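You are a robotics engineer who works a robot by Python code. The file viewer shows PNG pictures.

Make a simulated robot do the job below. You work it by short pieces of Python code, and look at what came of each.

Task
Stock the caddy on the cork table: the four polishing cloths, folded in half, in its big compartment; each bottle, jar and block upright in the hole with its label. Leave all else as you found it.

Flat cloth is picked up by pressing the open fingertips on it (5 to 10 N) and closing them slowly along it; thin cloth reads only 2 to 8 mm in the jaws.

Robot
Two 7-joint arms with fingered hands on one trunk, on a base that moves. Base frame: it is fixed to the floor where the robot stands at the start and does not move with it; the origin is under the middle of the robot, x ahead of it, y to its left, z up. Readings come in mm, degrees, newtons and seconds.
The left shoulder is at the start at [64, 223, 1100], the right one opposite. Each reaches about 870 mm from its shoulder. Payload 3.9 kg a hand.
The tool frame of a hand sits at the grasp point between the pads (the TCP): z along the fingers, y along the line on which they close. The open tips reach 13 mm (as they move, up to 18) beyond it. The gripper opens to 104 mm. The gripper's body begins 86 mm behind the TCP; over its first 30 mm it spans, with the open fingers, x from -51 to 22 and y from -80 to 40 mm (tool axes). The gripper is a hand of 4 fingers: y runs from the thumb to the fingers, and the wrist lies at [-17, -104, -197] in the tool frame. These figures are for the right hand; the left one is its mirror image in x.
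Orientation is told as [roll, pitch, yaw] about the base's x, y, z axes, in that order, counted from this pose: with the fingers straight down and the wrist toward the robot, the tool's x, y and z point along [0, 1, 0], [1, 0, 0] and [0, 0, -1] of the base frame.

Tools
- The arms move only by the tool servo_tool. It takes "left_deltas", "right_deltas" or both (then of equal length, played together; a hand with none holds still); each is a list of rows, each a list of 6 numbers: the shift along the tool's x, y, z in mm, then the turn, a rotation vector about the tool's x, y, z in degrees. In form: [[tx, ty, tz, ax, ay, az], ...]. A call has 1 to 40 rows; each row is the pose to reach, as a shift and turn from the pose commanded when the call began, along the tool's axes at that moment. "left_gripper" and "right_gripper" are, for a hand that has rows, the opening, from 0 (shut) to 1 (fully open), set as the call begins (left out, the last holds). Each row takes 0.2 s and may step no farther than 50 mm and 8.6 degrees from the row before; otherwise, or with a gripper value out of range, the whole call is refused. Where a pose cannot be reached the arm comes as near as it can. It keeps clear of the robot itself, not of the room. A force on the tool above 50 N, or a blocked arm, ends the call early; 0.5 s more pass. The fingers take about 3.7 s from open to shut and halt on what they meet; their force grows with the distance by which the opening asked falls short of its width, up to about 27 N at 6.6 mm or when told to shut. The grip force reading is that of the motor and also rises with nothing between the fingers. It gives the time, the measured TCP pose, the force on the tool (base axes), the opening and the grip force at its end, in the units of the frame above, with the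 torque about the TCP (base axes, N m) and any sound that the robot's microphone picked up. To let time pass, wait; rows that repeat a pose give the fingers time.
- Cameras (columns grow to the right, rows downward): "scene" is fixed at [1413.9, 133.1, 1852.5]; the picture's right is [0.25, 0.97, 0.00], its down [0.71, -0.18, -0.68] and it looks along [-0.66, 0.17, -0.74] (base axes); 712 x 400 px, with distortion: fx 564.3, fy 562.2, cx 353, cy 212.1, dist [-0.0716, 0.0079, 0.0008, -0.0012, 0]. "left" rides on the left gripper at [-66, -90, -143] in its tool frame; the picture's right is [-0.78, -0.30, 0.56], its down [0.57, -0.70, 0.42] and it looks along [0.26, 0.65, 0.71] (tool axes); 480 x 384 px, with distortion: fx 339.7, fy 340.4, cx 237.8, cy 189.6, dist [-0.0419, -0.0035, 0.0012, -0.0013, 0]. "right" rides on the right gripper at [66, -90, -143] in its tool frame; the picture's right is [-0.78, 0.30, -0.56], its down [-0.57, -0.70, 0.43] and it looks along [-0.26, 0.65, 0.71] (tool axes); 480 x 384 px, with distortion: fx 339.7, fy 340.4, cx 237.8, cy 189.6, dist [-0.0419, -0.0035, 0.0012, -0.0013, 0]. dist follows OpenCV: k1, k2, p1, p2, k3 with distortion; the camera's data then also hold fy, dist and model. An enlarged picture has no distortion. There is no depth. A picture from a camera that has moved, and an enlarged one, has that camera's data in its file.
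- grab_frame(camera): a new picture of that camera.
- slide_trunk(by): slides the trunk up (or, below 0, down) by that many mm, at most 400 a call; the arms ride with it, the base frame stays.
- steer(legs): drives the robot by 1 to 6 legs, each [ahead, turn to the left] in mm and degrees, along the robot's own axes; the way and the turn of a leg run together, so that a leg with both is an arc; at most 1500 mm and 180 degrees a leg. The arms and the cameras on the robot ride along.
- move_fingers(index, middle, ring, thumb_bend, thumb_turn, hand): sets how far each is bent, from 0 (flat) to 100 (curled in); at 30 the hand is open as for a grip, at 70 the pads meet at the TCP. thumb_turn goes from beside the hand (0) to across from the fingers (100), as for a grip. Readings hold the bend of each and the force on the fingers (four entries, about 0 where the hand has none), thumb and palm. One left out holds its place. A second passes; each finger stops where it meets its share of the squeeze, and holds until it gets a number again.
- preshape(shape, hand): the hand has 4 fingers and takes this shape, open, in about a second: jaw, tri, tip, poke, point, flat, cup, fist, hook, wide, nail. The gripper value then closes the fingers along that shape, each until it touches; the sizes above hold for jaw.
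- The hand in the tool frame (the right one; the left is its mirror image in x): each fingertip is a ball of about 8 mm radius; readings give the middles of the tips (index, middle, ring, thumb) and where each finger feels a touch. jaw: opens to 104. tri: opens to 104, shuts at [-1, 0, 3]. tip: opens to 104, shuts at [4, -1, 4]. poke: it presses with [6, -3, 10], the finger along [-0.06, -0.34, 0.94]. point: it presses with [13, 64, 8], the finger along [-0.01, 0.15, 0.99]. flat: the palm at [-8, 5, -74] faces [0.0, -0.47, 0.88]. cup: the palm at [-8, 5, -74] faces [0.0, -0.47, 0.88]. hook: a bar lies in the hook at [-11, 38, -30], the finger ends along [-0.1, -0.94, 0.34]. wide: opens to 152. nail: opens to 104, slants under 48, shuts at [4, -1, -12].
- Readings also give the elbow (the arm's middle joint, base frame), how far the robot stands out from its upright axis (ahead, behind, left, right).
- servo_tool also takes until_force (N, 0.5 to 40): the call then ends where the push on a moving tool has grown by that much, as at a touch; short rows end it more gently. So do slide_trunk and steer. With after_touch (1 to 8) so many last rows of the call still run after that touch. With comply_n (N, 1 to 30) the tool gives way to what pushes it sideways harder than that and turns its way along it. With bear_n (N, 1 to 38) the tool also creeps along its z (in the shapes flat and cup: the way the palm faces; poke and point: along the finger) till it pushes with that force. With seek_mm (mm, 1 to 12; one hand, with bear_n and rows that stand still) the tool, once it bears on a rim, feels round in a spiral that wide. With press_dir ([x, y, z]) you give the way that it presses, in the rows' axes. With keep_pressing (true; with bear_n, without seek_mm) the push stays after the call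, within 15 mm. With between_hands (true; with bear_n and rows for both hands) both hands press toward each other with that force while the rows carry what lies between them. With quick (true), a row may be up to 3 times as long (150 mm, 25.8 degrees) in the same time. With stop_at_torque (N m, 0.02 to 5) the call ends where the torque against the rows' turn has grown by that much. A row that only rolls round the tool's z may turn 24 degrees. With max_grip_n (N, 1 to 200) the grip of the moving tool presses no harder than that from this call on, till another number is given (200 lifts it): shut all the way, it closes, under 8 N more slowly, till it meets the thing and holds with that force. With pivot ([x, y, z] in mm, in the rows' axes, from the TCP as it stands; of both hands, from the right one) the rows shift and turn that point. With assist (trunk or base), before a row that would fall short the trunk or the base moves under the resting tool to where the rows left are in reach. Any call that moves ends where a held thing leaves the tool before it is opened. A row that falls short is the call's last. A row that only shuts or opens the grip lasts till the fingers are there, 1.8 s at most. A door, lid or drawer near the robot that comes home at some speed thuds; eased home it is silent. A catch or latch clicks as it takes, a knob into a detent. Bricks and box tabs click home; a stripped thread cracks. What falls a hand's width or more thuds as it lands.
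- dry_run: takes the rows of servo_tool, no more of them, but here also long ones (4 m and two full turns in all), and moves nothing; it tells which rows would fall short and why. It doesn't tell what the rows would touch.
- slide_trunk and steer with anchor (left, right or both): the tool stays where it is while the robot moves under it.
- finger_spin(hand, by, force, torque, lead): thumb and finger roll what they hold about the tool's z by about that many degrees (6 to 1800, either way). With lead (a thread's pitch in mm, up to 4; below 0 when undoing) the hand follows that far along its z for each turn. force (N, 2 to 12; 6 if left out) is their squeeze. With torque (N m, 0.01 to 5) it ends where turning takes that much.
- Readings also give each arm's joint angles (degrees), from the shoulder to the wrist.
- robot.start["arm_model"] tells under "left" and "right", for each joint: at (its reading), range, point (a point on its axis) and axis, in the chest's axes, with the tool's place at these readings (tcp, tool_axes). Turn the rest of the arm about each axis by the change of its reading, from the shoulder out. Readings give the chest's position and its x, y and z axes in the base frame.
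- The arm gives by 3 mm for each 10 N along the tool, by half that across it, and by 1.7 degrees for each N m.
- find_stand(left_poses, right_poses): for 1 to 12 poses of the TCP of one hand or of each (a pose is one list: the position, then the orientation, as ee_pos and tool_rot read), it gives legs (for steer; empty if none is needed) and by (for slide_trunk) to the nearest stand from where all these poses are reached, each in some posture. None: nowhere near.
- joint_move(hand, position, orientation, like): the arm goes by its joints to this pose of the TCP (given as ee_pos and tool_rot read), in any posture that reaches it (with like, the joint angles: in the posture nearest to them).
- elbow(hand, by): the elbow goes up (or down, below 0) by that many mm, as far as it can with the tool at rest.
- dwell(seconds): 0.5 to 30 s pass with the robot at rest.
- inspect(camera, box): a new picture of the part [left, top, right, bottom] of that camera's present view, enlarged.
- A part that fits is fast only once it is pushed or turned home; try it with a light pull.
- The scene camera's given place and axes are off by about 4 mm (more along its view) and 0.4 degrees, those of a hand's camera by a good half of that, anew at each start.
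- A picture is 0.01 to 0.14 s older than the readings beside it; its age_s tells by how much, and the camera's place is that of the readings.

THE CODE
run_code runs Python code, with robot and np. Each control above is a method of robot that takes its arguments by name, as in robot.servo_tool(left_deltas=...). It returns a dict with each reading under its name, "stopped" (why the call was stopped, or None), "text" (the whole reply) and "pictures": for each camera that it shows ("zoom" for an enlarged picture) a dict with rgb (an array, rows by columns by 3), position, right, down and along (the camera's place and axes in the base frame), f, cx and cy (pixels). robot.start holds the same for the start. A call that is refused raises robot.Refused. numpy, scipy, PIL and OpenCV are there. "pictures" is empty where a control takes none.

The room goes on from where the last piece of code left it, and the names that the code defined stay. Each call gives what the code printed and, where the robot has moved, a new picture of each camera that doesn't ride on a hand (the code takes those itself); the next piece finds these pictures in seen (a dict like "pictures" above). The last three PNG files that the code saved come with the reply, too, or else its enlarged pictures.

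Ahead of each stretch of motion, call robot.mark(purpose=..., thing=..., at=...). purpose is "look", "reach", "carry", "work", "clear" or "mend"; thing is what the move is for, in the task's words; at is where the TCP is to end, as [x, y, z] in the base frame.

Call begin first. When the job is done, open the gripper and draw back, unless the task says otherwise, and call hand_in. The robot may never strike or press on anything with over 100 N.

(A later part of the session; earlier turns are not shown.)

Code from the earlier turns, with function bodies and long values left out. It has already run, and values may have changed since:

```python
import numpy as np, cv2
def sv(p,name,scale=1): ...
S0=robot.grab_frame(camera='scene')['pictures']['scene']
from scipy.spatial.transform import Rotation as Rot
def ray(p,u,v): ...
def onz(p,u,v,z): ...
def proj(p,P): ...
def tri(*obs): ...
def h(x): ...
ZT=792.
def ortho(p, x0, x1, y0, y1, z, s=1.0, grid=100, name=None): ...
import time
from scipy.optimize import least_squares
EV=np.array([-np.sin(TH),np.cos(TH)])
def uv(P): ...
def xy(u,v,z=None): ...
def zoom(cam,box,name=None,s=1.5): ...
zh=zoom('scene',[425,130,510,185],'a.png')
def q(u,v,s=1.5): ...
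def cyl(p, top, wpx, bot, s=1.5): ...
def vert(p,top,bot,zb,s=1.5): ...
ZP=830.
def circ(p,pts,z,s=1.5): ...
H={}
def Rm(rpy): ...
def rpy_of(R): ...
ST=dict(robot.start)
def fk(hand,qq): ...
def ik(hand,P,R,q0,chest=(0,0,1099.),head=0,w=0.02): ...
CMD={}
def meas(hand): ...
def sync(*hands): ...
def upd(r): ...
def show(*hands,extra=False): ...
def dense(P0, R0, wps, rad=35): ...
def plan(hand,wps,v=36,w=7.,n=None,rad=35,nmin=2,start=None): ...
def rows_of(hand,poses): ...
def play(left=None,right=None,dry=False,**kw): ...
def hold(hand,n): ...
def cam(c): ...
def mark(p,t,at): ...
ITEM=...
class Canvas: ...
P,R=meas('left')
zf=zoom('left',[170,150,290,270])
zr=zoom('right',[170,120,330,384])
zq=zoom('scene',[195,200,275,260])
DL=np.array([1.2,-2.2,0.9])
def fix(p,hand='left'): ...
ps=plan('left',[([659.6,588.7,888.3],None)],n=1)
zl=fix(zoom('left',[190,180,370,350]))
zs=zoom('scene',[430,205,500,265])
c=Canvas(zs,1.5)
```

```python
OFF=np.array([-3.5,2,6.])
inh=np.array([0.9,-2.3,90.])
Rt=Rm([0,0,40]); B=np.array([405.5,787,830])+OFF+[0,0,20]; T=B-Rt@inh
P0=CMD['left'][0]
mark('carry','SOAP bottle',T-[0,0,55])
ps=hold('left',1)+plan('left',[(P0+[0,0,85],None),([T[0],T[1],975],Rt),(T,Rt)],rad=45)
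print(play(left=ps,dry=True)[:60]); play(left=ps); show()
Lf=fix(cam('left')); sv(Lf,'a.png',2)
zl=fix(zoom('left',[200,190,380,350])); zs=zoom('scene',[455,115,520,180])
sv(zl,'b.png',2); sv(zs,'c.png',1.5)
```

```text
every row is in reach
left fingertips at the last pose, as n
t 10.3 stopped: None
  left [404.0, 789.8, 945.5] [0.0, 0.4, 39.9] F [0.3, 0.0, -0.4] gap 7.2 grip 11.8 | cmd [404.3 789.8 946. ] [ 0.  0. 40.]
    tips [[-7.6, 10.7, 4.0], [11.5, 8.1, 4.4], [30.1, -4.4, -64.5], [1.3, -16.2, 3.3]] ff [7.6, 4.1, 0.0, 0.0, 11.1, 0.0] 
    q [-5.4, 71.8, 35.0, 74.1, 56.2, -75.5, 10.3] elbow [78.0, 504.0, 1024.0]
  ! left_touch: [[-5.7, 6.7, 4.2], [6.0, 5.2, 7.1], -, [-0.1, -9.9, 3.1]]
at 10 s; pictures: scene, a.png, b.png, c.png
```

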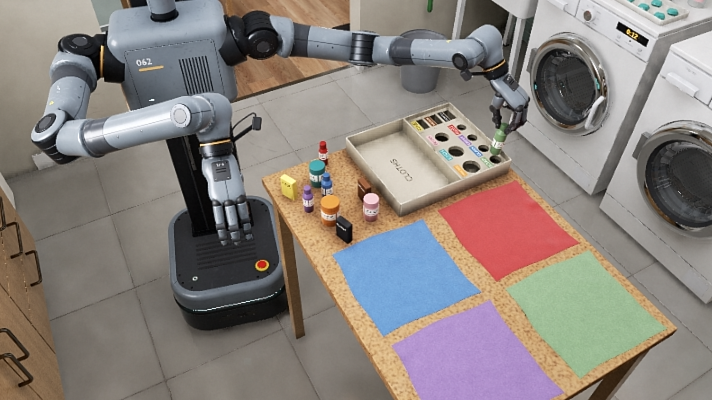

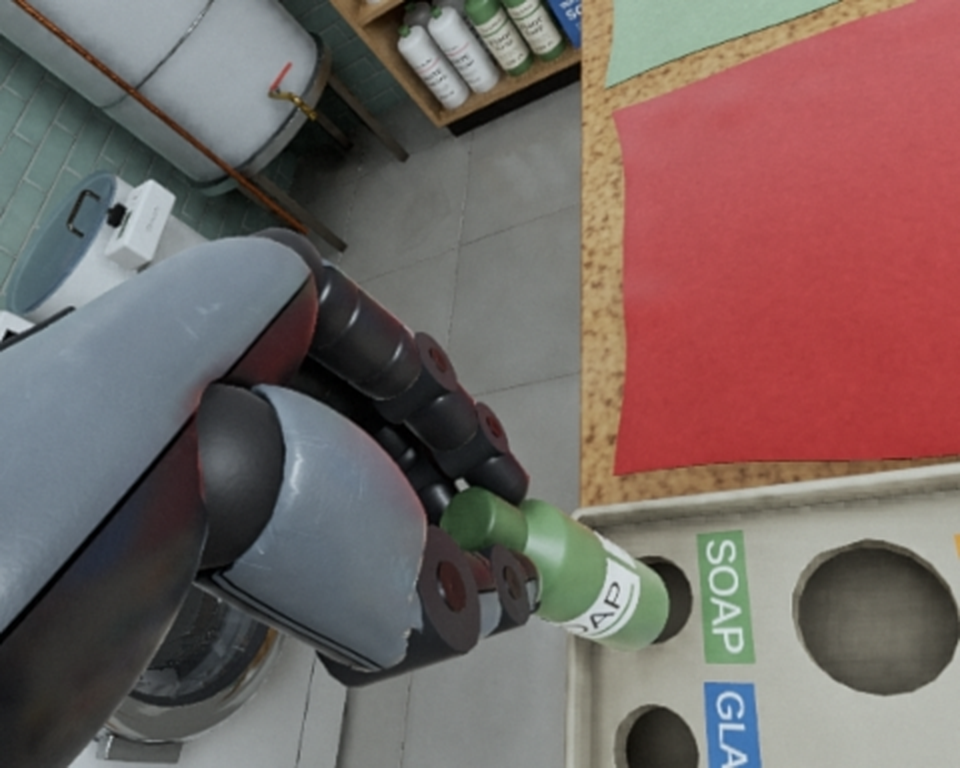

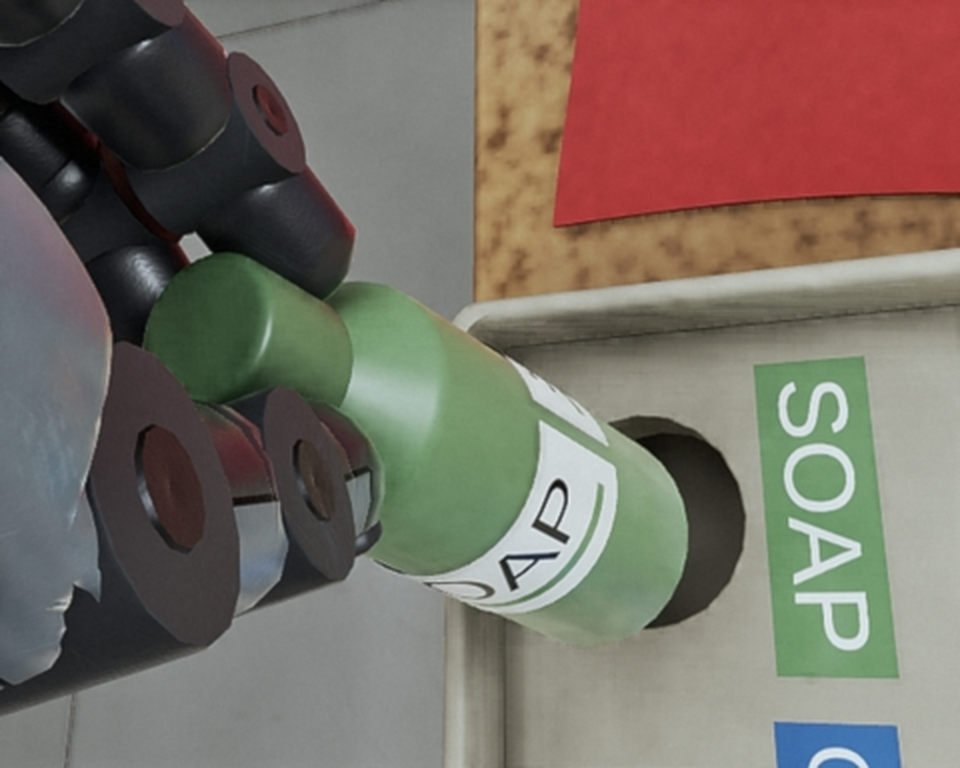

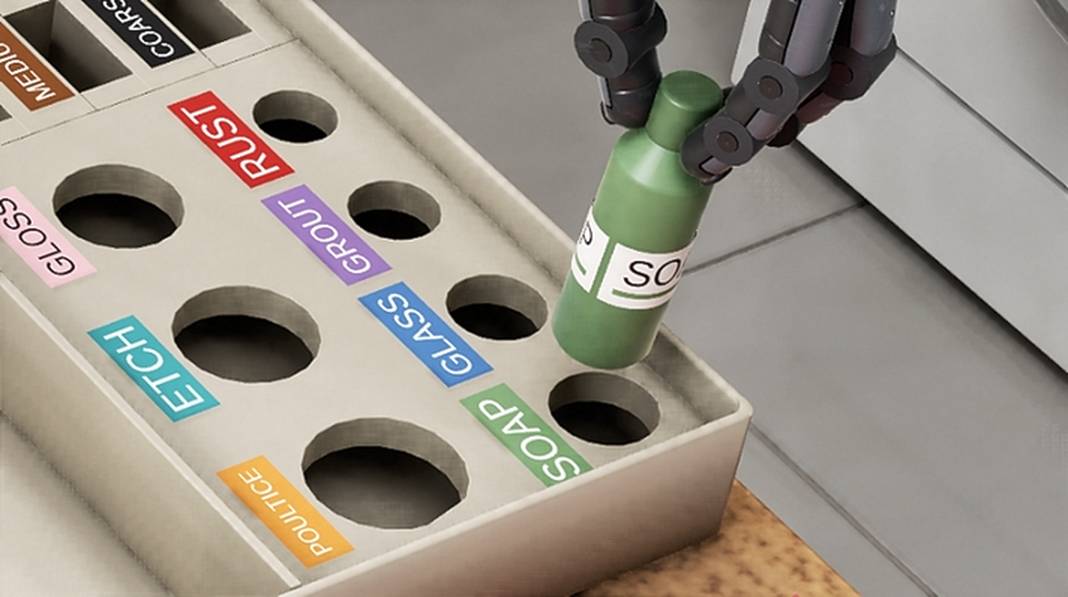

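```python
from scipy.optimize import minimize
from scipy.ndimage import map_coordinates
from scipy.spatial import ConvexHull
HOLE={n:dict(c=H[n][0],d=float(H[n][1])) for n in ('gloss','etch','poultice','grout','glass','soap','rust')}
for n in ('fine','medium','coarse'): HOLE[n]=dict(c=H[n][0])
LAB={}
for n,p,pts in [('gloss',zh,[(82,76),(134,57),(234,157),(182,177)]),('etch',zh,[(222,229),(275,209),(380,315),(327,337)]),('poultice',zh,[(375,395),(429,375),(538,487),(484,509)]),('grout',zh,[(427,73),(477,55),(581,153),(530,175)]),('glass',zh,[(541,190),(591,170),(702,274),(652,295)]),
 ('rust',zz2,[(558,340),(609,320),(710,415),(658,436)]),('fine',zz2,[(161,302),(214,283),(306,378),(254,397)]),('medium',zz2,[(304,251),(356,233),(449,326),(397,345)]),('coarse',zz2,[(445,201),(496,184),(590,275),(540,294)])]:
    LAB[n]=np.array([onz(p,*q(*a),ZP) for a in pts])
LAB['soap']=LAB['glass']+np.r_[HOLE['soap']['c']-HOLE['glass']['c']-EV*1.2,0]
CA=np.degrees(np.arctan2(*(HOLE['soap']['c']-HOLE['rust']['c'])[::-1])); print('caddy angle',CA)
def Rz(a): return Rot.from_euler('z',a,degrees=True).as_matrix()
def polypts(V,step=2.,trim=1.5):
    P=[];T=[]
    for i in range(len(V)):
        a,b=V[i],V[(i+1)%len(V)]; L=np.linalg.norm(b-a); t=(b-a)/L
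        for s in np.arange(trim,L-trim+1e-6,step): P.append(a+t*s); T.append(t)
    return np.array(P),np.array(T)
def holepts(n):
    c=np.r_[HOLE[n]['c'],ZP]
    if 'd' in HOLE[n]:
        t=np.linspace(0,2*np.pi,60,endpoint=False); return c+np.stack([np.cos(t),np.sin(t),0*t],1)*HOLE[n]['d']/2,np.stack([-np.sin(t),np.cos(t),0*t],1)
    return polypts(c+np.array([[-22.5,-10,0],[22.5,-10,0],[22.5,10,0],[-22.5,10,0]])@Rz(CA).T)
def grads(p,sig):
    im=cv2.cvtColor(np.asarray(p['rgb']).astype(np.uint8),cv2.COLOR_RGB2LAB).astype(np.float32); im[...,0]*=0.6
    im=cv2.GaussianBlur(im,(0,0),sig); return np.concatenate([cv2.Sobel(im,cv2.CV_32F,1,0)/8,cv2.Sobel(im,cv2.CV_32F,0,1)/8],-1)*sig*2.5
def samp(G,uvs):
    u=uvs.astype(np.float32).reshape(1,-1,2)
    return np.concatenate([cv2.remap(G[...,:3],u[...,0],u[...,1],cv2.INTER_LINEAR)[0],cv2.remap(G[...,3:],u[...,0],u[...,1],cv2.INTER_LINEAR)[0]],-1)
def escore(G,uvs,nrm,cap=25.):
    g=samp(G,uvs); m=np.linalg.norm(g[:,:3]*nrm[:,:1]+g[:,3:]*nrm[:,1:],axis=1); t=np.linalg.norm(-g[:,:3]*nrm[:,1:]+g[:,3:]*nrm[:,:1],axis=1)
    m=np.maximum(m-t,0); return m/(m+cap)
def inimg(p,u,m=4): Hh,W=p['rgb'].shape[:2]; return (u[:,0]>m)&(u[:,0]<W-m)&(u[:,1]>m)&(u[:,1]<Hh-m)
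def shape_pts(n):
    it=ITEM[n]; Ht=it['top']-ZT
    if 'd' in it:
        r=it['d']/2; t=np.linspace(0,2*np.pi,48,endpoint=False); cs=np.stack([np.cos(t),np.sin(t)],1)
        top=Ht if it['d']>35 else Ht-27
        return np.concatenate([np.c_[cs*rr,np.full(48,z)] for rr,z in ((r-1.5,0),(r-0.4,0.5),(r,1.5),(r,top))])
    rr=2.; sp=np.array([[np.cos(a)*np.cos(b),np.sin(a)*np.cos(b),np.sin(b)] for a in np.arange(0,360,30)*np.pi/180 for b in np.radians([-90,-45,0,45,90])])*rr
    return np.concatenate([sp+[x*(21-rr),y*(8.5-rr),z] for x in (-1,1) for y in (-1,1) for z in (rr,Ht-rr)])
def sil(p,V,B,R,zmax,N=110):
    u=proj(p,B+V@R.T); idx=ConvexHull(u).vertices; idx=np.r_[idx,idx[0]]; U=u[idx]; Z=V[idx,2]
    d=np.diff(U,axis=0); L=np.linalg.norm(d,axis=1); s=np.r_[0,np.cumsum(L)]; ss=(np.arange(N)+.5)/N*s[-1]; k=np.searchsorted(s,ss)-1
    pts=np.stack([np.interp(ss,s,U[:,0]),np.interp(ss,s,U[:,1])],1); z=np.interp(ss,s,Z); t=d[k]/L[k,None]
    ok=(z<=zmax)&inimg(p,pts); return pts[ok],np.stack([t[ok,1],-t[ok,0]],1),U
def shifted(p,d): p=dict(p); p['position']=np.array(p['position'])+d; return p
def pxmm(p,X): return p['f']/((np.array(X)-p['position'])@p['along'])
def fit_item(n,views,B0,yaw=0,search=6,zmax=None,freez=True,tilt=True,freeyaw=False):
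    V=shape_pts(n); zmax=zmax or V[:,2].max()-(3 if ITEM[n].get('d',99)<35 else 18)
    def pose(x): return B0+x[:3]*[1,1,freez],Rot.from_rotvec(np.radians([x[3],x[4],0])*tilt).as_matrix()@Rz(yaw+x[5]*freeyaw)
    def sc(x,Gs):
        B,R=pose(x); s=0
        for p,G in zip(views,Gs):
            u,nr,_=sil(p,V,B,R,zmax); s+=escore(G,u,nr).mean() if len(u) else 0
        return -s/len(views)+2e-4*(x[2]**2*0.3+x[3]**2+x[4]**2+0.3*x[5]**2)
    Gs=[grads(p,1.0*pxmm(p,B0)) for p in views]; g=np.arange(-search,search+.1,1.5)
    x=min((np.array([a,b,c,0,0,0.]) for a in g for b in g for c in ((-3,0,3) if freez else (0,))),key=lambda x:sc(x,Gs))
    for sg in (0.9,0.45):
        Gs=[grads(p,max(0.9,sg*pxmm(p,B0))) for p in views]
        for _ in range(2): r=minimize(sc,x,args=(Gs,),method='Nelder-Mead',options=dict(initial_simplex=np.r_[[x],x+np.eye(6)*sg*1.6],xatol=.03,fatol=1e-4,maxfev=600)); x=r.x
    return pose(x)+(round(-r.fun,2),)
def plate_feats(skip=()):
    P=[];T=[];N=[]
    for n in HOLE:
        if n not in skip: a,b=holepts(n); P.append(a);T.append(b);N+=[n]*len(a)
        a,b=polypts(LAB[n]); P.append(a);T.append(b);N+=[n+'_l']*len(a)
    return np.concatenate(P),np.concatenate(T),np.array(N)
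def fit_plate(p,target,skip=(),d0=np.zeros(3),search=9,reach=110,hull=None,freez=True):
    # shift of the camera that makes the plate model fit
    P,T,N=plate_feats(skip); c=np.r_[HOLE[target]['c'],ZP]; p0=shifted(p,d0); u=proj(p0,P)
    ok=inimg(p,u,8)&(np.linalg.norm(P-c,axis=1)<reach)&((P-p['position'])@p['along']>50)
    if hull is not None: ok&=np.array([cv2.pointPolygonTest(hull.astype(np.float32),(float(a),float(b)),True)<-2 for a,b in u])
    P,T,N=P[ok],T[ok],N[ok]; t=proj(p0,P+T*0.5)-proj(p0,P); t/=np.linalg.norm(t,axis=1)[:,None]; nr=np.stack([t[:,1],-t[:,0]],1)
    w=np.where(N==target,2.,1.); w/=w.sum(); dr=c-p0['position']; dr=dr/abs(dr[2])
    dd=lambda x:d0+np.array([x[0],x[1],0])-dr*x[2]*freez
    sc=lambda x,G:-(escore(G,proj(shifted(p,dd(x)),P),nr)*w).sum()
    G=grads(p,1.0*pxmm(p,c)); g=np.arange(-search,search+.1,1.5)
    x=min((np.array([a,b,z]) for a in g for b in g for z in ((-4,0,4) if freez else (0,))),key=lambda x:sc(x,G))
    for sg in (0.9,0.45):
        G=grads(p,max(0.9,sg*pxmm(p,c))); r=minimize(sc,x,args=(G,),method='Nelder-Mead',options=dict(initial_simplex=np.r_[[x],x+np.diag([1,1,3])*sg],xatol=.02,fatol=1e-5)); x=r.x
    return dd(x),round(-r.fun,2)
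def draw(p,sc,n=None,B=None,R=None,name='a.png',plate=True):
    c=Canvas(p,sc)
    if plate:
        for m in HOLE:
            if ((LAB[m]-p['position'])@p['along']).min()>60 and inimg(p,proj(p,LAB[m]),-150).all(): c.poly(holepts(m)[0],(255,0,255)); c.poly(LAB[m],(255,0,255))
    if n:
        U=sil(p,shape_pts(n),B,R,999)[2]; cv2.polylines(c.im,[np.round(((U+.5)*sc-.5)*16).astype(np.int32)],True,(255,255,0),1,cv2.LINE_AA,4)
    c.save(name); return c
t0=time.time()
zl=fix(zoom('left',[250,200,480,384]))
dh,s1=fit_plate(zl,'soap',d0=-OFF); ds,s2=fit_plate(zs,'soap',search=3,freez=False); print('hand cam shift',dh,s1,'scene shift',ds,s2)
P,R=meas('left'); B0=P+R@inh+dh
views=[shifted(zl,dh),shifted(zs,ds)]
B,Ri,s=fit_item('soap',views,B0); print('B',B,'B0',B0,'axis',Ri[:,2]*57.3,s,'need',HOLE['soap']['c']-B[:2],time.time()-t0)
draw(views[0],2,'soap',B,Ri,'a.png'); draw(views[1],1.5,'soap',B,Ri,'b.png')
```

```text
caddy angle 14.025668277953711
hand cam shift [-0.5 -0.7 -4. ] 0.44 scene shift [ 0.2 -0.   0. ] 0.6
B [399.1 784.7 853.4] B0 [400.7 787.9 851.5] axis [ 1.5 -0.1 57.3] 0.35 need [6.5 2.3] 5.656637907028198
at 10 s; pictures: a.png, b.png
```

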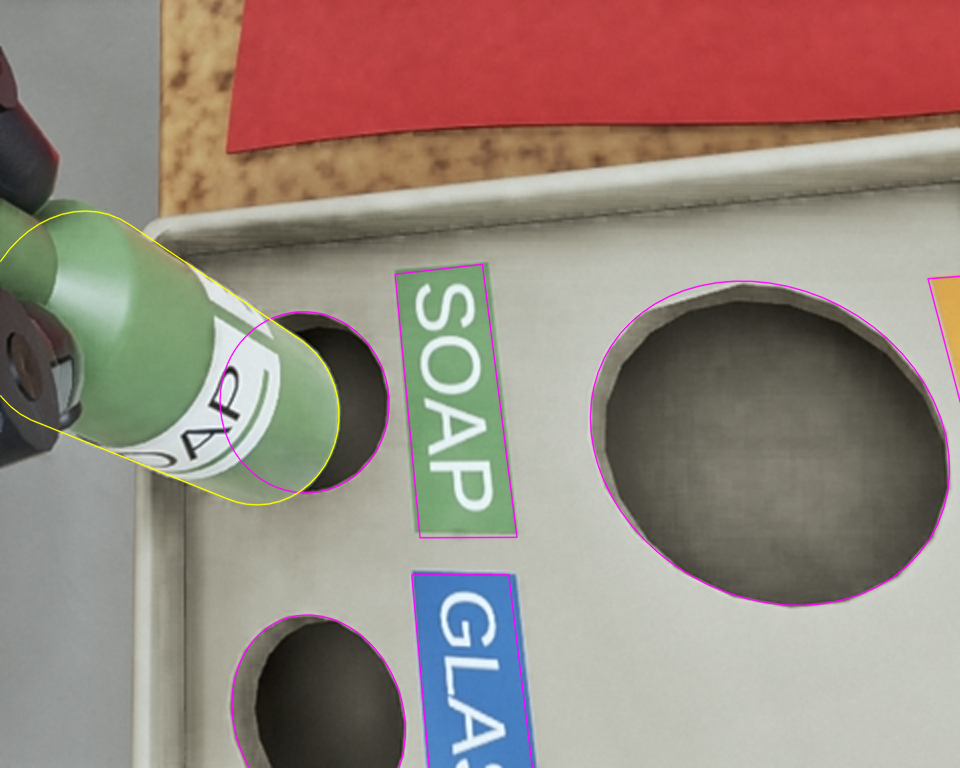

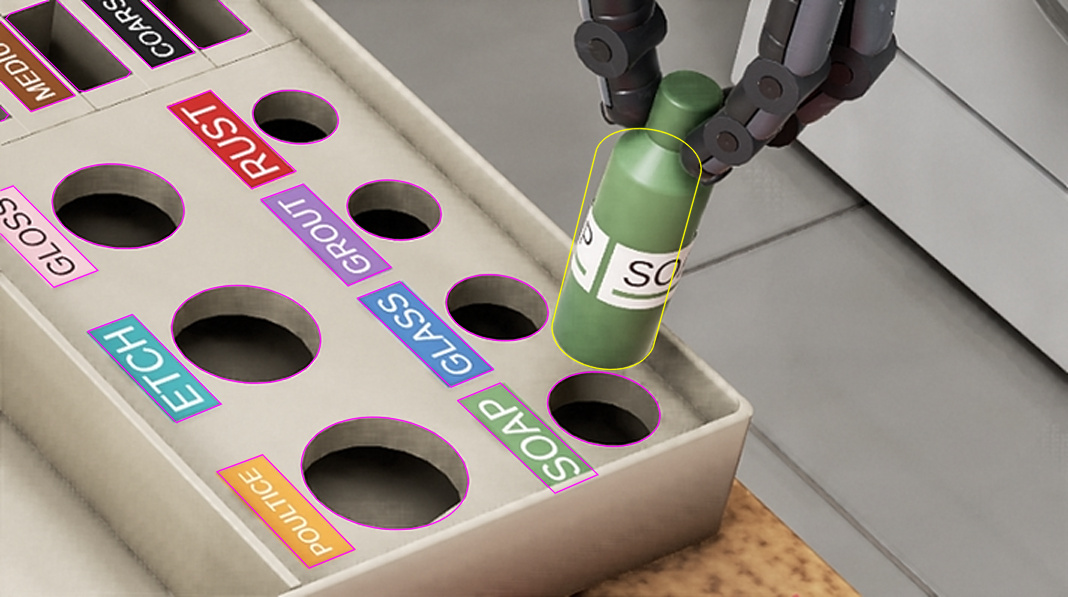

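```python
def fit_item(n,views,B0,yaw=0,search=6,zmax=None,freez=True,tilt=True,freeyaw=False):
    V=shape_pts(n); zmax=zmax or V[:,2].max()-(3 if ITEM[n].get('d',99)<35 else 18)
    def pose(x): return B0+x[:3]*[1,1,freez],Rot.from_rotvec(np.radians([x[3],x[4],0])*tilt).as_matrix()@Rz(yaw+x[5]*freeyaw)
    def sc(x,Gs):
        B,R=pose(x); s=0
        for p,G in zip(views,Gs):
            u,nr,_=sil(p,V,B,R,zmax); s+=escore(G,u,nr,15).mean() if len(u) else 0
        return -s/len(views)+5e-5*(x[2]**2+x[3]**2+x[4]**2+0.3*x[5]**2)
    G1=[grads(p,1.0*pxmm(p,B0)) for p in views]; G2=[grads(p,max(0.9,0.45*pxmm(p,B0))) for p in views]; g=np.arange(-search,search+.1,1.5)
    x=min((np.array([a,b,c,0,0,0.]) for a in g for b in g for c in ((-3,0,3) if freez else (0,))),key=lambda x:sc(x,G1))
    def nm(x,Gs,st): return minimize(sc,x,args=(Gs,),method='Nelder-Mead',options=dict(initial_simplex=np.r_[[x],x+np.eye(6)*st],xatol=.04,fatol=2e-4,maxfev=500))
    x=nm(x,G1,1.5).x; cands=[x]
    if tilt:
        cs=[np.r_[x[:3]+[dx,dy,0],a,b,x[5]] for a in np.arange(-9,9.1,1.5) for b in np.arange(-9,9.1,1.5) for dx,dy in ((0,0),(-b*.3,a*.3))]
        cands+=sorted(cs,key=lambda x:sc(x,G1))[:4]
    r=min((nm(nm(x,G1,1.2).x,G2,0.7) for x in cands),key=lambda r:r.fun); r=nm(r.x,G2,0.5)
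    return pose(r.x)+(round(-r.fun,2),)
def yawed(p,a,c):
    p=dict(p); R=Rz(a); p['position']=c+R@(np.array(p['position'])-c)
    for k in ('right','down','along'): p[k]=R@np.array(p[k])
    return p
def refine_plate(p,target,skip=(),reach=110,hull=None):
    P,T,N=plate_feats(skip); c=np.r_[HOLE[target]['c'],ZP]; u=proj(p,P)
    ok=inimg(p,u,8)&(np.linalg.norm(P-c,axis=1)<reach)&((P-p['position'])@p['along']>50)
    if hull is not None: ok&=np.array([cv2.pointPolygonTest(hull.astype(np.float32),(float(a),float(b)),True)<-3 for a,b in u])
    P,T,N=P[ok],T[ok],N[ok]; t=proj(p,P+T*0.5)-proj(p,P); t/=np.linalg.norm(t,axis=1)[:,None]; nr=np.stack([t[:,1],-t[:,0]],1)
    w=np.where(N==target,2.,1.); w/=w.sum(); dr=c-p['position']; dr=dr/abs(dr[2])
    mk=lambda x:yawed(shifted(p,np.array([x[0],x[1],0])-dr*x[2]),x[3],c); x=np.zeros(4)
    for sg in (0.7,0.35):
        G=grads(p,max(0.9,sg*pxmm(p,c)))
        r=minimize(lambda x:-(escore(G,proj(mk(x),P),nr)*w).sum(),x,method='Nelder-Mead',options=dict(initial_simplex=np.r_[[x],x+np.diag([1,1,3,1])*sg],xatol=.02,fatol=1e-5)); x=r.x
    return mk(x),x,round(-r.fun,2)
vh,x,s=refine_plate(shifted(zl,dh),'soap',hull=sil(views[0],shape_pts('soap'),B,Ri,999)[2]); print(x,s)
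views=[vh,shifted(zs,ds)]
B,Ri,s=fit_item('soap',views,B0); print('B',B,'B0',B0,'axis',Ri[:,2]*57.3,s,'need',HOLE['soap']['c']-B[:2])
draw(views[0],2,'soap',B,Ri,'a.png'); draw(views[1],1.5,'soap',B,Ri,'b.png')
```

```text
[-0.  -0.   0.   0.1] 0.48
B [398.9 784.  853.5] B0 [400.7 787.9 851.5] axis [ 2.7  4.  57.1] 0.51 need [6.7 3. ]
at 10 s; pictures: a.png, b.png
```

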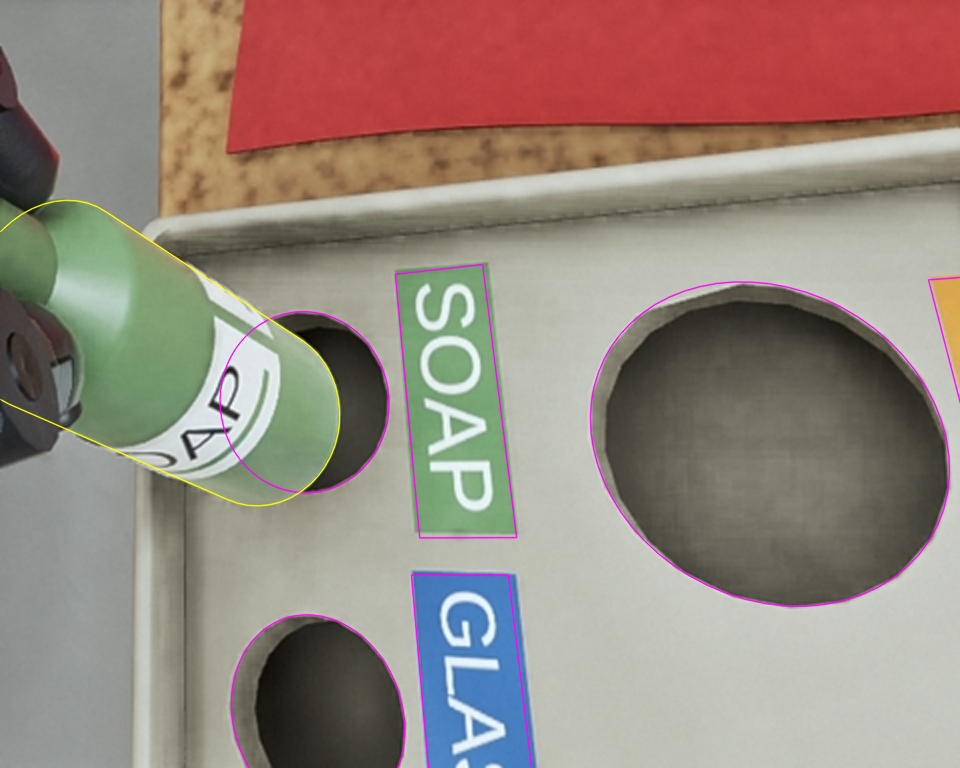

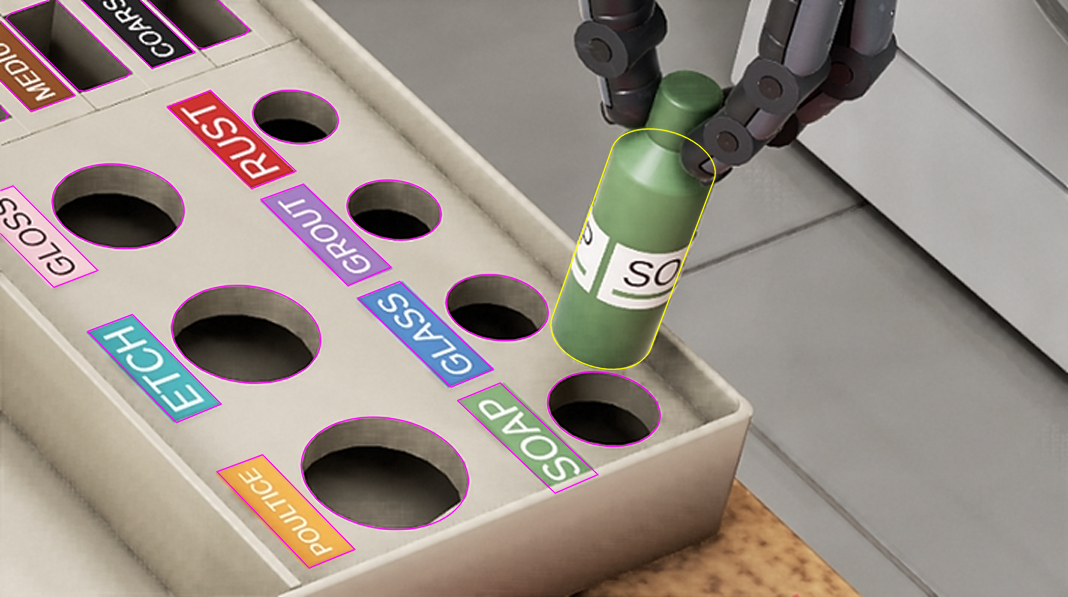

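```python
def aligned(n,B,Ri,dh,hgt,yawfix=0):
    P,R=meas('left'); Pc,Rc0=CMD['left']; a=Ri[:,2]; ax=np.cross(a,[0,0,1.]); Rc=Rz(yawfix)@Rot.from_rotvec(ax/max(np.linalg.norm(ax),1e-9)*np.arcsin(np.linalg.norm(ax))).as_matrix()
    Bt=B-dh; T=np.r_[HOLE[n]['c'],ZP+hgt]-dh
    return T-Rc@(Bt-P)+(Pc-P),Rc@Rc0,R.T@(Bt-P),R.T@Ri
def look_insert(n,inh,Rin=None,d0=np.array([-.5,-.7,-4]),skip=(),box=[250,200,480,384],search=6,scene=True,freeyaw=False,psearch=6):
    zl=fix(zoom('left',box)); P,R=meas('left'); c=np.r_[HOLE[n]['c'],ZP]; V=shape_pts(n)
    yaw=0 if Rin is None else np.degrees(np.arctan2((R@Rin)[1,0],(R@Rin)[0,0]))
    hull=sil(zl,V,P+R@inh,Rz(yaw),999)[2]
    dh,s1=fit_plate(zl,n,skip,d0=d0,search=psearch,hull=hull); vh,x,s1=refine_plate(shifted(zl,dh),n,skip,hull=hull)
    dh=dh+np.array([x[0],x[1],0])-(c-zl['position']-dh)/abs((c-zl['position']-dh)[2])*x[2]
    views=[vh]; ds=None
    if scene:
        u=proj(S0,c+[0,0,35])[0]; zs=zoom('scene',[u[0]-50,u[1]-32,u[0]+50,u[1]+32])
        ds,s2=fit_plate(zs,n,skip,search=3,freez=False); views.append(shifted(zs,ds))
    B0=P+R@inh+dh; B,Ri,s=fit_item(n,views,B0,yaw=yaw,search=search,freeyaw=freeyaw,freez=scene)
    print('hand shift',dh,'yaw',round(x[3],1),s1,'scene shift',ds,'| B',B,'B0',B0,'axis',Ri[:2,2]*57.3,'yaw',round(np.degrees(np.arctan2(Ri[1,0],Ri[0,0])),1),'score',s,'need',HOLE[n]['c']-B[:2])
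    draw(views[0],2,n,B,Ri,'a.png')
    if scene: draw(views[1],1.5,n,B,Ri,'b.png')
    return B,Ri,dh
Pn,Rn,inh,Rin=aligned('soap',B,Ri,dh,5); print(Pn,rpy_of(Rn),inh)
play(left=plan('left',[(Pn,Rn)],n=4)); show()
B,Ri,dh=look_insert('soap',inh,d0=dh,search=3)
```

```text
[406.9 786.7 927.8] [ 1.3 -4.6 39.9] [-0.9 -6.2 88. ]
t 11.4 stopped: None
  left [406.6, 787.1, 927.5] [1.4, -4.5, 39.8] F [0.2, -0.2, -0.5] gap 7.6 grip 12.8 | cmd [406.9 786.7 927.8] [ 1.3 -4.6 39.9]
    tips [[-7.7, 10.3, 4.4], [11.5, 8.1, 4.4], [30.1, -4.4, -64.5], [1.3, -16.2, 3.3]] ff [8.5, 4.0, 0.0, 0.0, 11.7, 0.1] 
    q [-10.4, 67.2, 36.8, 80.5, 51.9, -69.5, 12.6] elbow [59.2, 496.9, 1002.9]
  ! left_touch: [[-5.1, 6.0, 4.1], [5.9, 5.1, 7.0], -, [-0.3, -10.6, 2.5]]
hand shift [-1.6 -0.8 -3.5] yaw 0.3 0.46 scene shift [0.1 0.1 0. ] | B [405.4 788.  834.9] B0 [404.8 787.7 835.8] axis [-0.7 -0.7] yaw -0.0 score 0.57 need [ 0.1 -1. ]
at 11 s; pictures: scene, a.png, b.png
```

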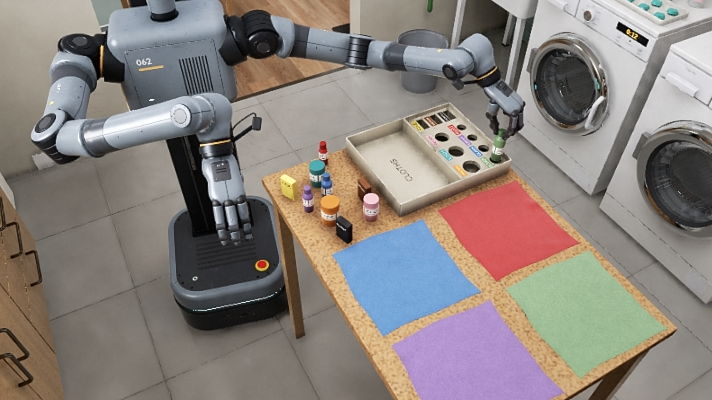

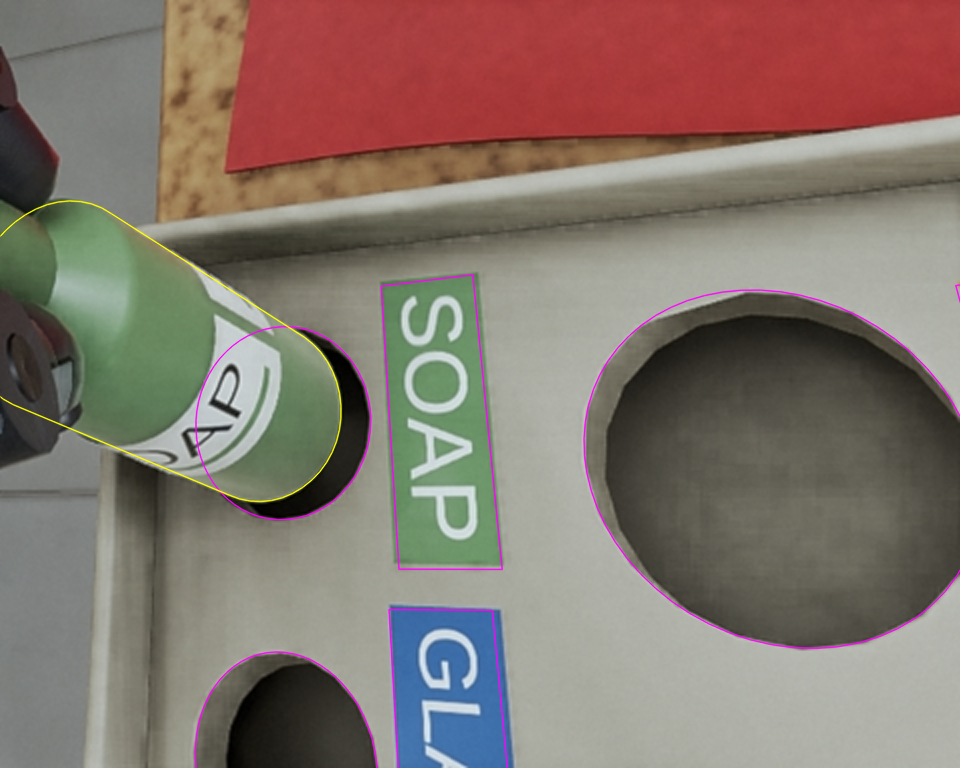

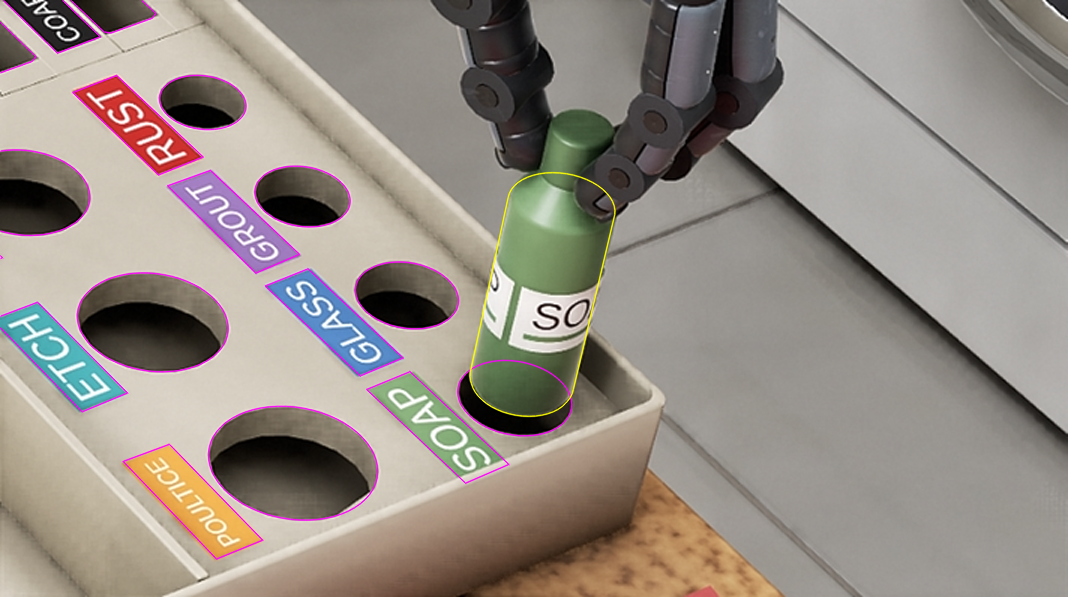

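```python
Pc,Rc=CMD['left']; z0=meas('left')[0][2]
d=np.r_[HOLE['soap']['c']-B[:2],0]
ps=[(Pc+d+[0,0,-k],Rc) for k in (2,6,10,15,20,25,30,34,37,40,42,44)]
play(left=ps,until_force=2.5); show(); print('bottom z (scene frame)',B[2]-(z0-meas('left')[0][2]))
zoom('scene',[450,110,550,175],'a.png')
```

```text
t 14.1 stopped: stopped in row 11 (left hand): the force on the tool changed by as much as was asked; the commanded pose now lies on the row's line, as far along as the tool got
  left [407.2, 785.6, 893.1] [1.4, -4.4, 39.7] F [0.1, -0.3, 0.2] gap 8.1 grip 9.7 | cmd [407.2 785.6 893.1] [ 1.4 -4.4 39.7]
    tips [[-7.7, 10.3, 4.4], [11.5, 8.1, 4.4], [30.1, -4.4, -64.5], [0.8, -16.5, 3.1]] ff [7.4, 2.6, 0.0, 0.1, 9.1, 0.0] 
    q [-10.6, 64.2, 34.7, 80.3, 49.9, -66.2, 12.6] elbow [56.0, 490.9, 987.7]
  ! left_touch: [[-4.5, 6.4, 4.3], [6.0, 5.6, 5.4], -, [0.9, -10.5, 3.4]]
bottom z (scene frame) 800.5362430183241
at 14 s; pictures: scene, a.png
```

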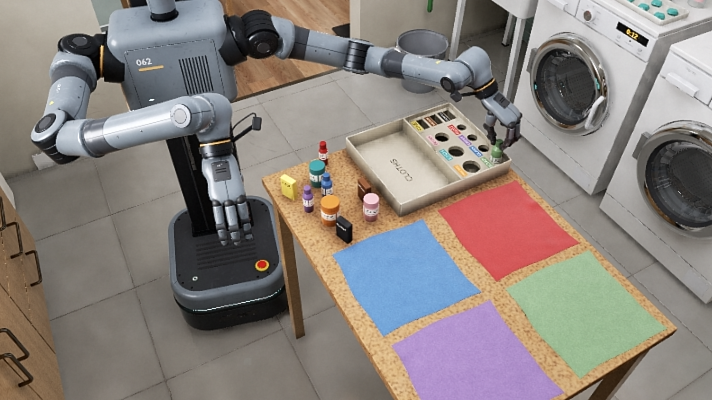

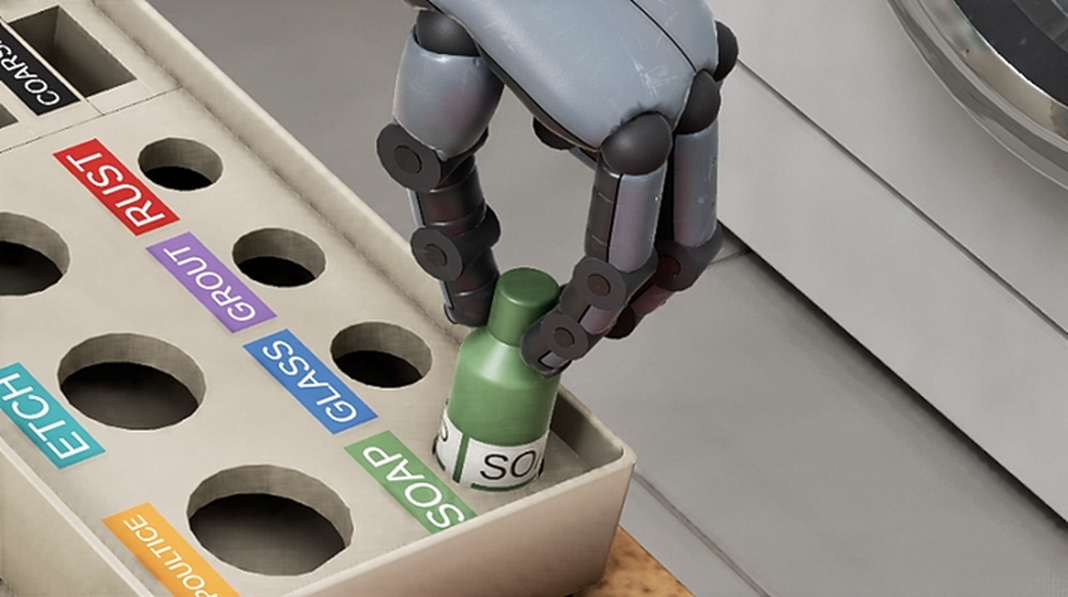

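```python
mark('clear','SOAP bottle',meas('left')[0]+[0,0,170])
play(left=hold('left',2),left_gripper=0.34); show()
upd(robot.slide_trunk(by=170)); sync(); show()
FILLED=['soap']
OFFP=np.array([-3.,1.,6.])
tg=np.r_[ITEM['glass']['c'],ITEM['glass']['top']]+OFFP
ps=plan('left',[([402,380,990],[0,0,40]),(tg+[0,0,32],[0,0,40])],rad=60)
print(len(ps),play(left=ps,dry=True))
```

```text
t 15.6 stopped: None
  left [406.1, 785.4, 892.4] [1.4, -4.5, 39.7] F [0.0, -0.3, -0.1] gap 34.4 grip 0.1 | cmd [407.2 785.6 893.1] [ 1.4 -4.4 39.7]
    tips [[-9.5, 25.0, 3.8], [11.7, 24.9, 5.1], [30.1, -7.2, -53.5], [-0.5, -26.6, 3.0]] ff [0.1, 0.0, 0.0, 0.0, 0.1, 0.0] 
    q [-11.0, 64.0, 34.9, 80.7, 49.9, -66.3, 12.7] elbow [55.0, 491.0, 988.1]
t 18.3 stopped: None
  left [406.9, 785.7, 1061.4] [1.4, -4.4, 39.7] F [0.1, 0.0, -0.2] gap 34.0 grip 0.1 | cmd [ 406.9  785.7 1061.4] [ 1.4 -4.4 39.7]
    tips [[-9.5, 25.0, 3.8], [11.7, 24.9, 5.1], [30.1, -7.2, -53.5], [-0.7, -25.9, 2.6]] ff [0.0, 0.1, 0.1, 0.1, 0.0, 0.0] 
    q [-11.0, 64.2, 34.8, 80.6, 50.0, -66.2, 12.7] elbow [55.0, 491.0, 1158.2]
17 every row is in reach
left fingertips at the last pose, as now bent (base frame): [[427.0, 330.0, 913.0], [414.0, 345.0, 913.0], [377.0, 339.0, 971.0], [382.0, 304.0, 914.0]]
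at 18 s; pictures: scene
```

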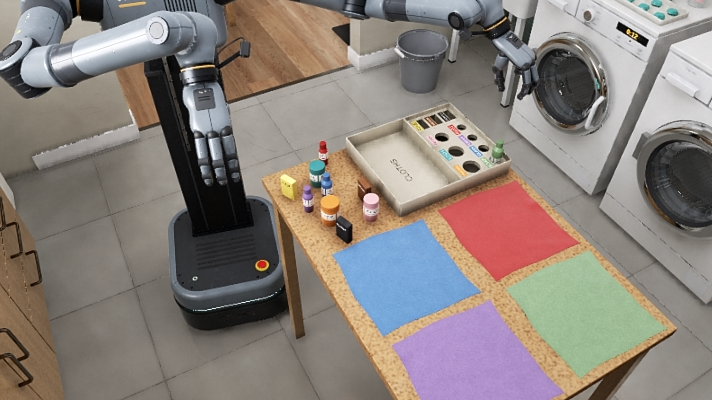

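```python
REF={}
for k,b in dict(caddy=[340,98,520,218],blue=[325,212,490,340],red=[430,175,590,287],green=[498,244,676,384],purple=[385,294,572,400],items=[270,135,390,250]).items(): REF[k]=zoom('scene',b)
mark('reach','GLASS bottle',tg-[0,0,5])
play(left=ps,left_gripper=0.36); show()
zl=fix(zoom('left',[200,170,420,360]))
c=Canvas(zl,2); c.tips('left'); c.ring(tg,17); c.ring(np.r_[tg[:2],798],28); c.save('a.png'); sv(fix(cam('left')),'b.png',2); sv(REF['caddy'],'c.png',1.5)
```

```text
t 22.2 stopped: None
  left [402.3, 320.3, 916.5] [0.0, -0.1, 40.3] F [0.1, -0.1, 0.1] gap 35.5 grip 0.1 | cmd [400. 321. 916.] [ 0.  0. 40.]
    tips [[-9.1, 26.3, 3.8], [10.8, 25.6, 4.3], [30.1, -7.2, -53.5], [0.6, -26.3, 3.1]] ff [0.0, 0.1, 0.0, 0.0, 0.0, 0.1] 
    q [-19.8, 40.8, -18.8, 135.7, -5.8, -87.9, 72.9] elbow [-2.0, 403.1, 1053.0]
at 22 s; pictures: scene, a.png, b.png, c.png
```

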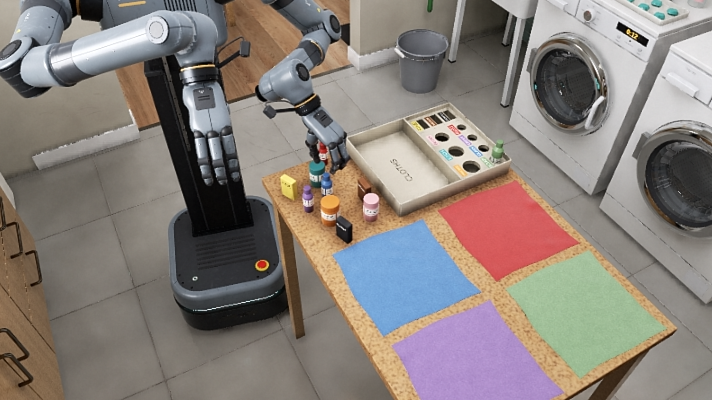

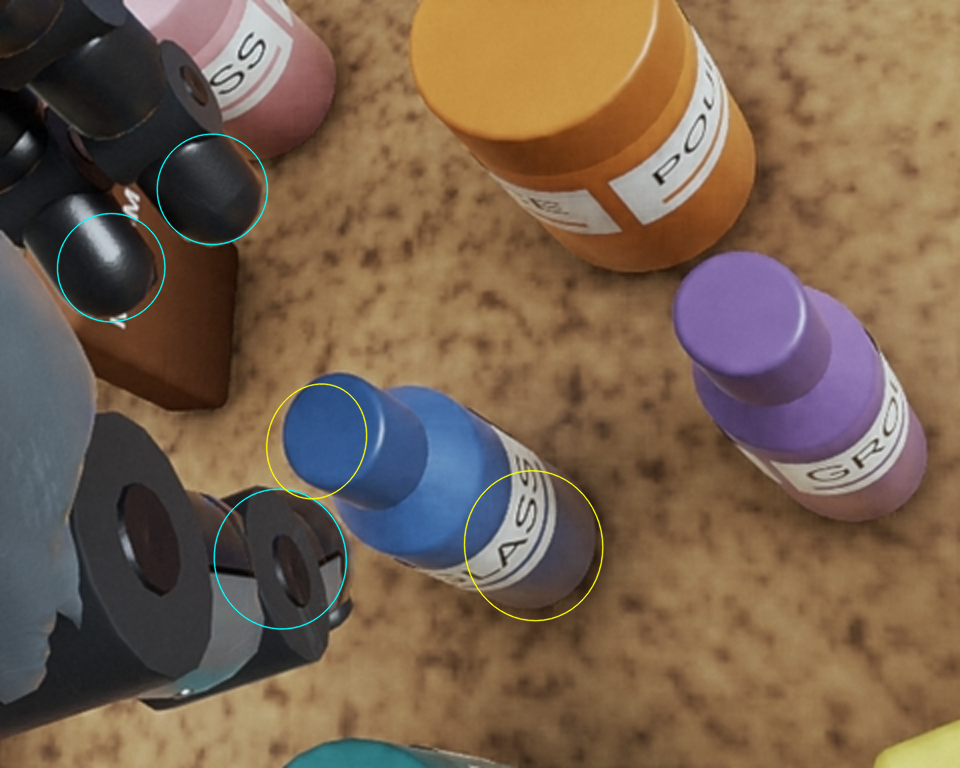

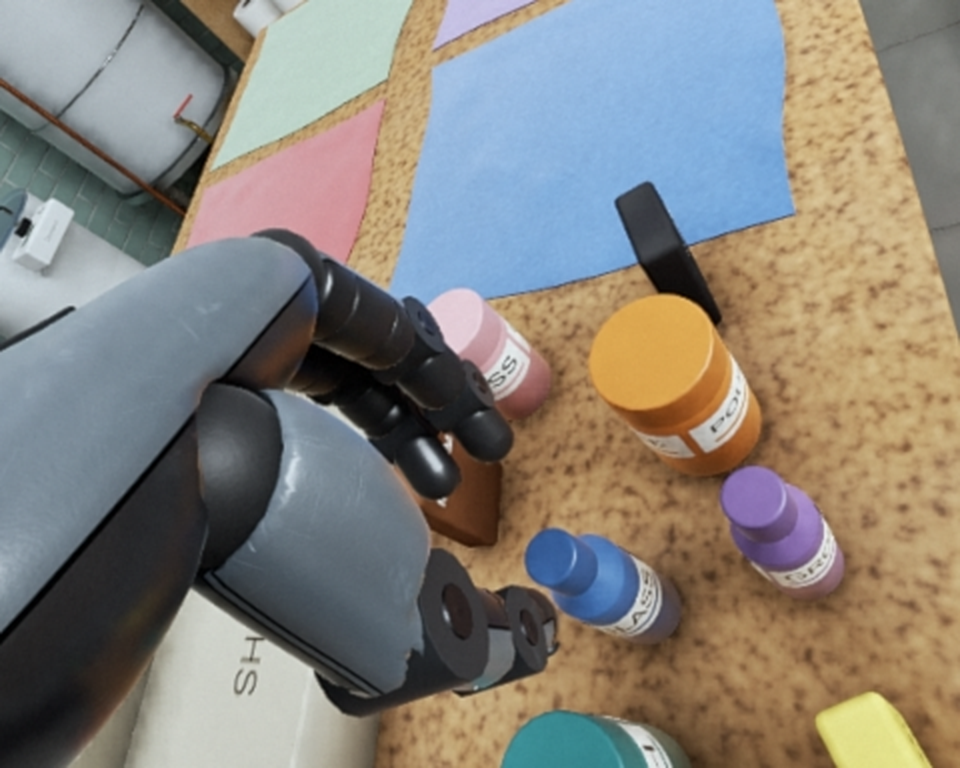

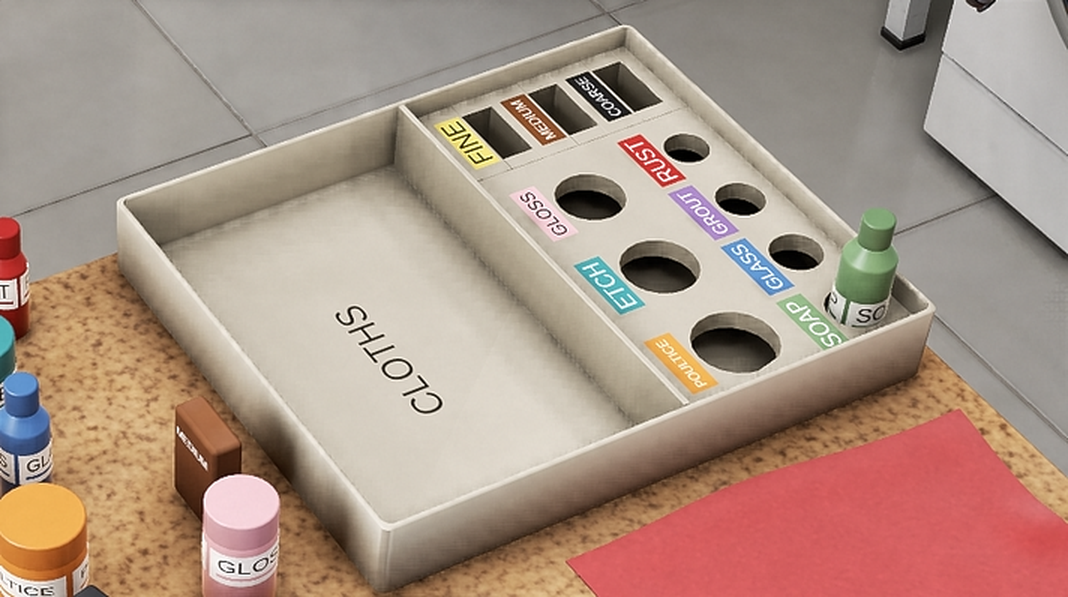

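```python
Lf=fix(cam('left'))
# refine the standing items in the scene zooms (table plane fixed)
def top_center(p,C,d,search=4):
    t=np.linspace(0,2*np.pi,48,endpoint=False); P=np.stack([np.cos(t),np.sin(t),0*t],1)*d/2; T=np.stack([-np.sin(t),np.cos(t),0*t],1)
    u=proj(p,C+P); tt=proj(p,C+P+T*.5)-u; tt/=np.linalg.norm(tt,axis=1)[:,None]; nr=np.stack([tt[:,1],-tt[:,0]],1)
obs=[((zz1,*q(417,211)),(Lf,h(654),h(352))),((zz0,*q(551,394)),(zl,*q(741,312,2))),((zz0,*q(693,298)),(zl,*q(333,432,2))),((zz1,*q(527,367)),(Lf,h(651),h(221))),((S0,h(667),h(510)),(Lf,h(795),h(212))),((S0,h(961),h(584)),(Lf,h(432),h(68)))]
zs_known=[860.7,870.3,None,854,793,793]
def res(d):
    r=[]
    for (a,b),z in zip(obs,zs_known):
        if z is None: continue
        X=onz(*a,z); o,dd=ray(shifted(b[0],d),b[1],b[2]); e=(X-o)-dd*((X-o)@dd); r+=list(e*(1 if z>800 else 0.3))
    return r
s=least_squares(res,np.zeros(3)); print('shift',s.x,np.array(res(s.x)).reshape(-1,3).round(1).tolist())
for a,b in obs: print(tri(a,(shifted(b[0],s.x),b[1],b[2])))
for n in ('glass','grout','poultice'):
    B,Ri,sc_=fit_item(n,[zl],np.r_[np.array(ITEM[n]['c'])-s.x[:2],ZT-s.x[2]],freez=False,tilt=False,search=3); print(n,B,B+s.x,sc_)
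print('glass cap',onz(zl,*q(333,432,2),880-s.x[2]))
```

```text
shift [-4.4 -1.4  5. ] [[-0.1, -0.1, -0.1], [0.4, -1.7, -0.4], [-0.2, 1.6, 0.7], [0.4, 0.7, 0.5], [-0.8, -0.1, -1.4]]
(array([479.6, 312.3, 860.8]), [0.1, 0.1])
(array([428.2, 266.7, 870.3]), [0.9, 0.9])
(array([399.5, 322.4, 876.3]), [2.0, 2.0])
(array([544.5, 330.5, 853.5]), [0.9, 0.9])
(array([588.9, 292. , 791.3]), [1.2, 1.2])
(array([779. , 591.2, 797.7]), [0.9, 0.9])
glass [402.8 326.2 787. ] [398.4 324.8 792. ] 0.4
grout [431.4 269.4 787. ] [427.  267.9 792. ] 0.45
poultice [482.7 316.  787. ] [478.3 314.6 792. ] 0.44
glass cap [402.9 323.8 875. ]
at 22 s; pictures: none, as the robot has not moved
```

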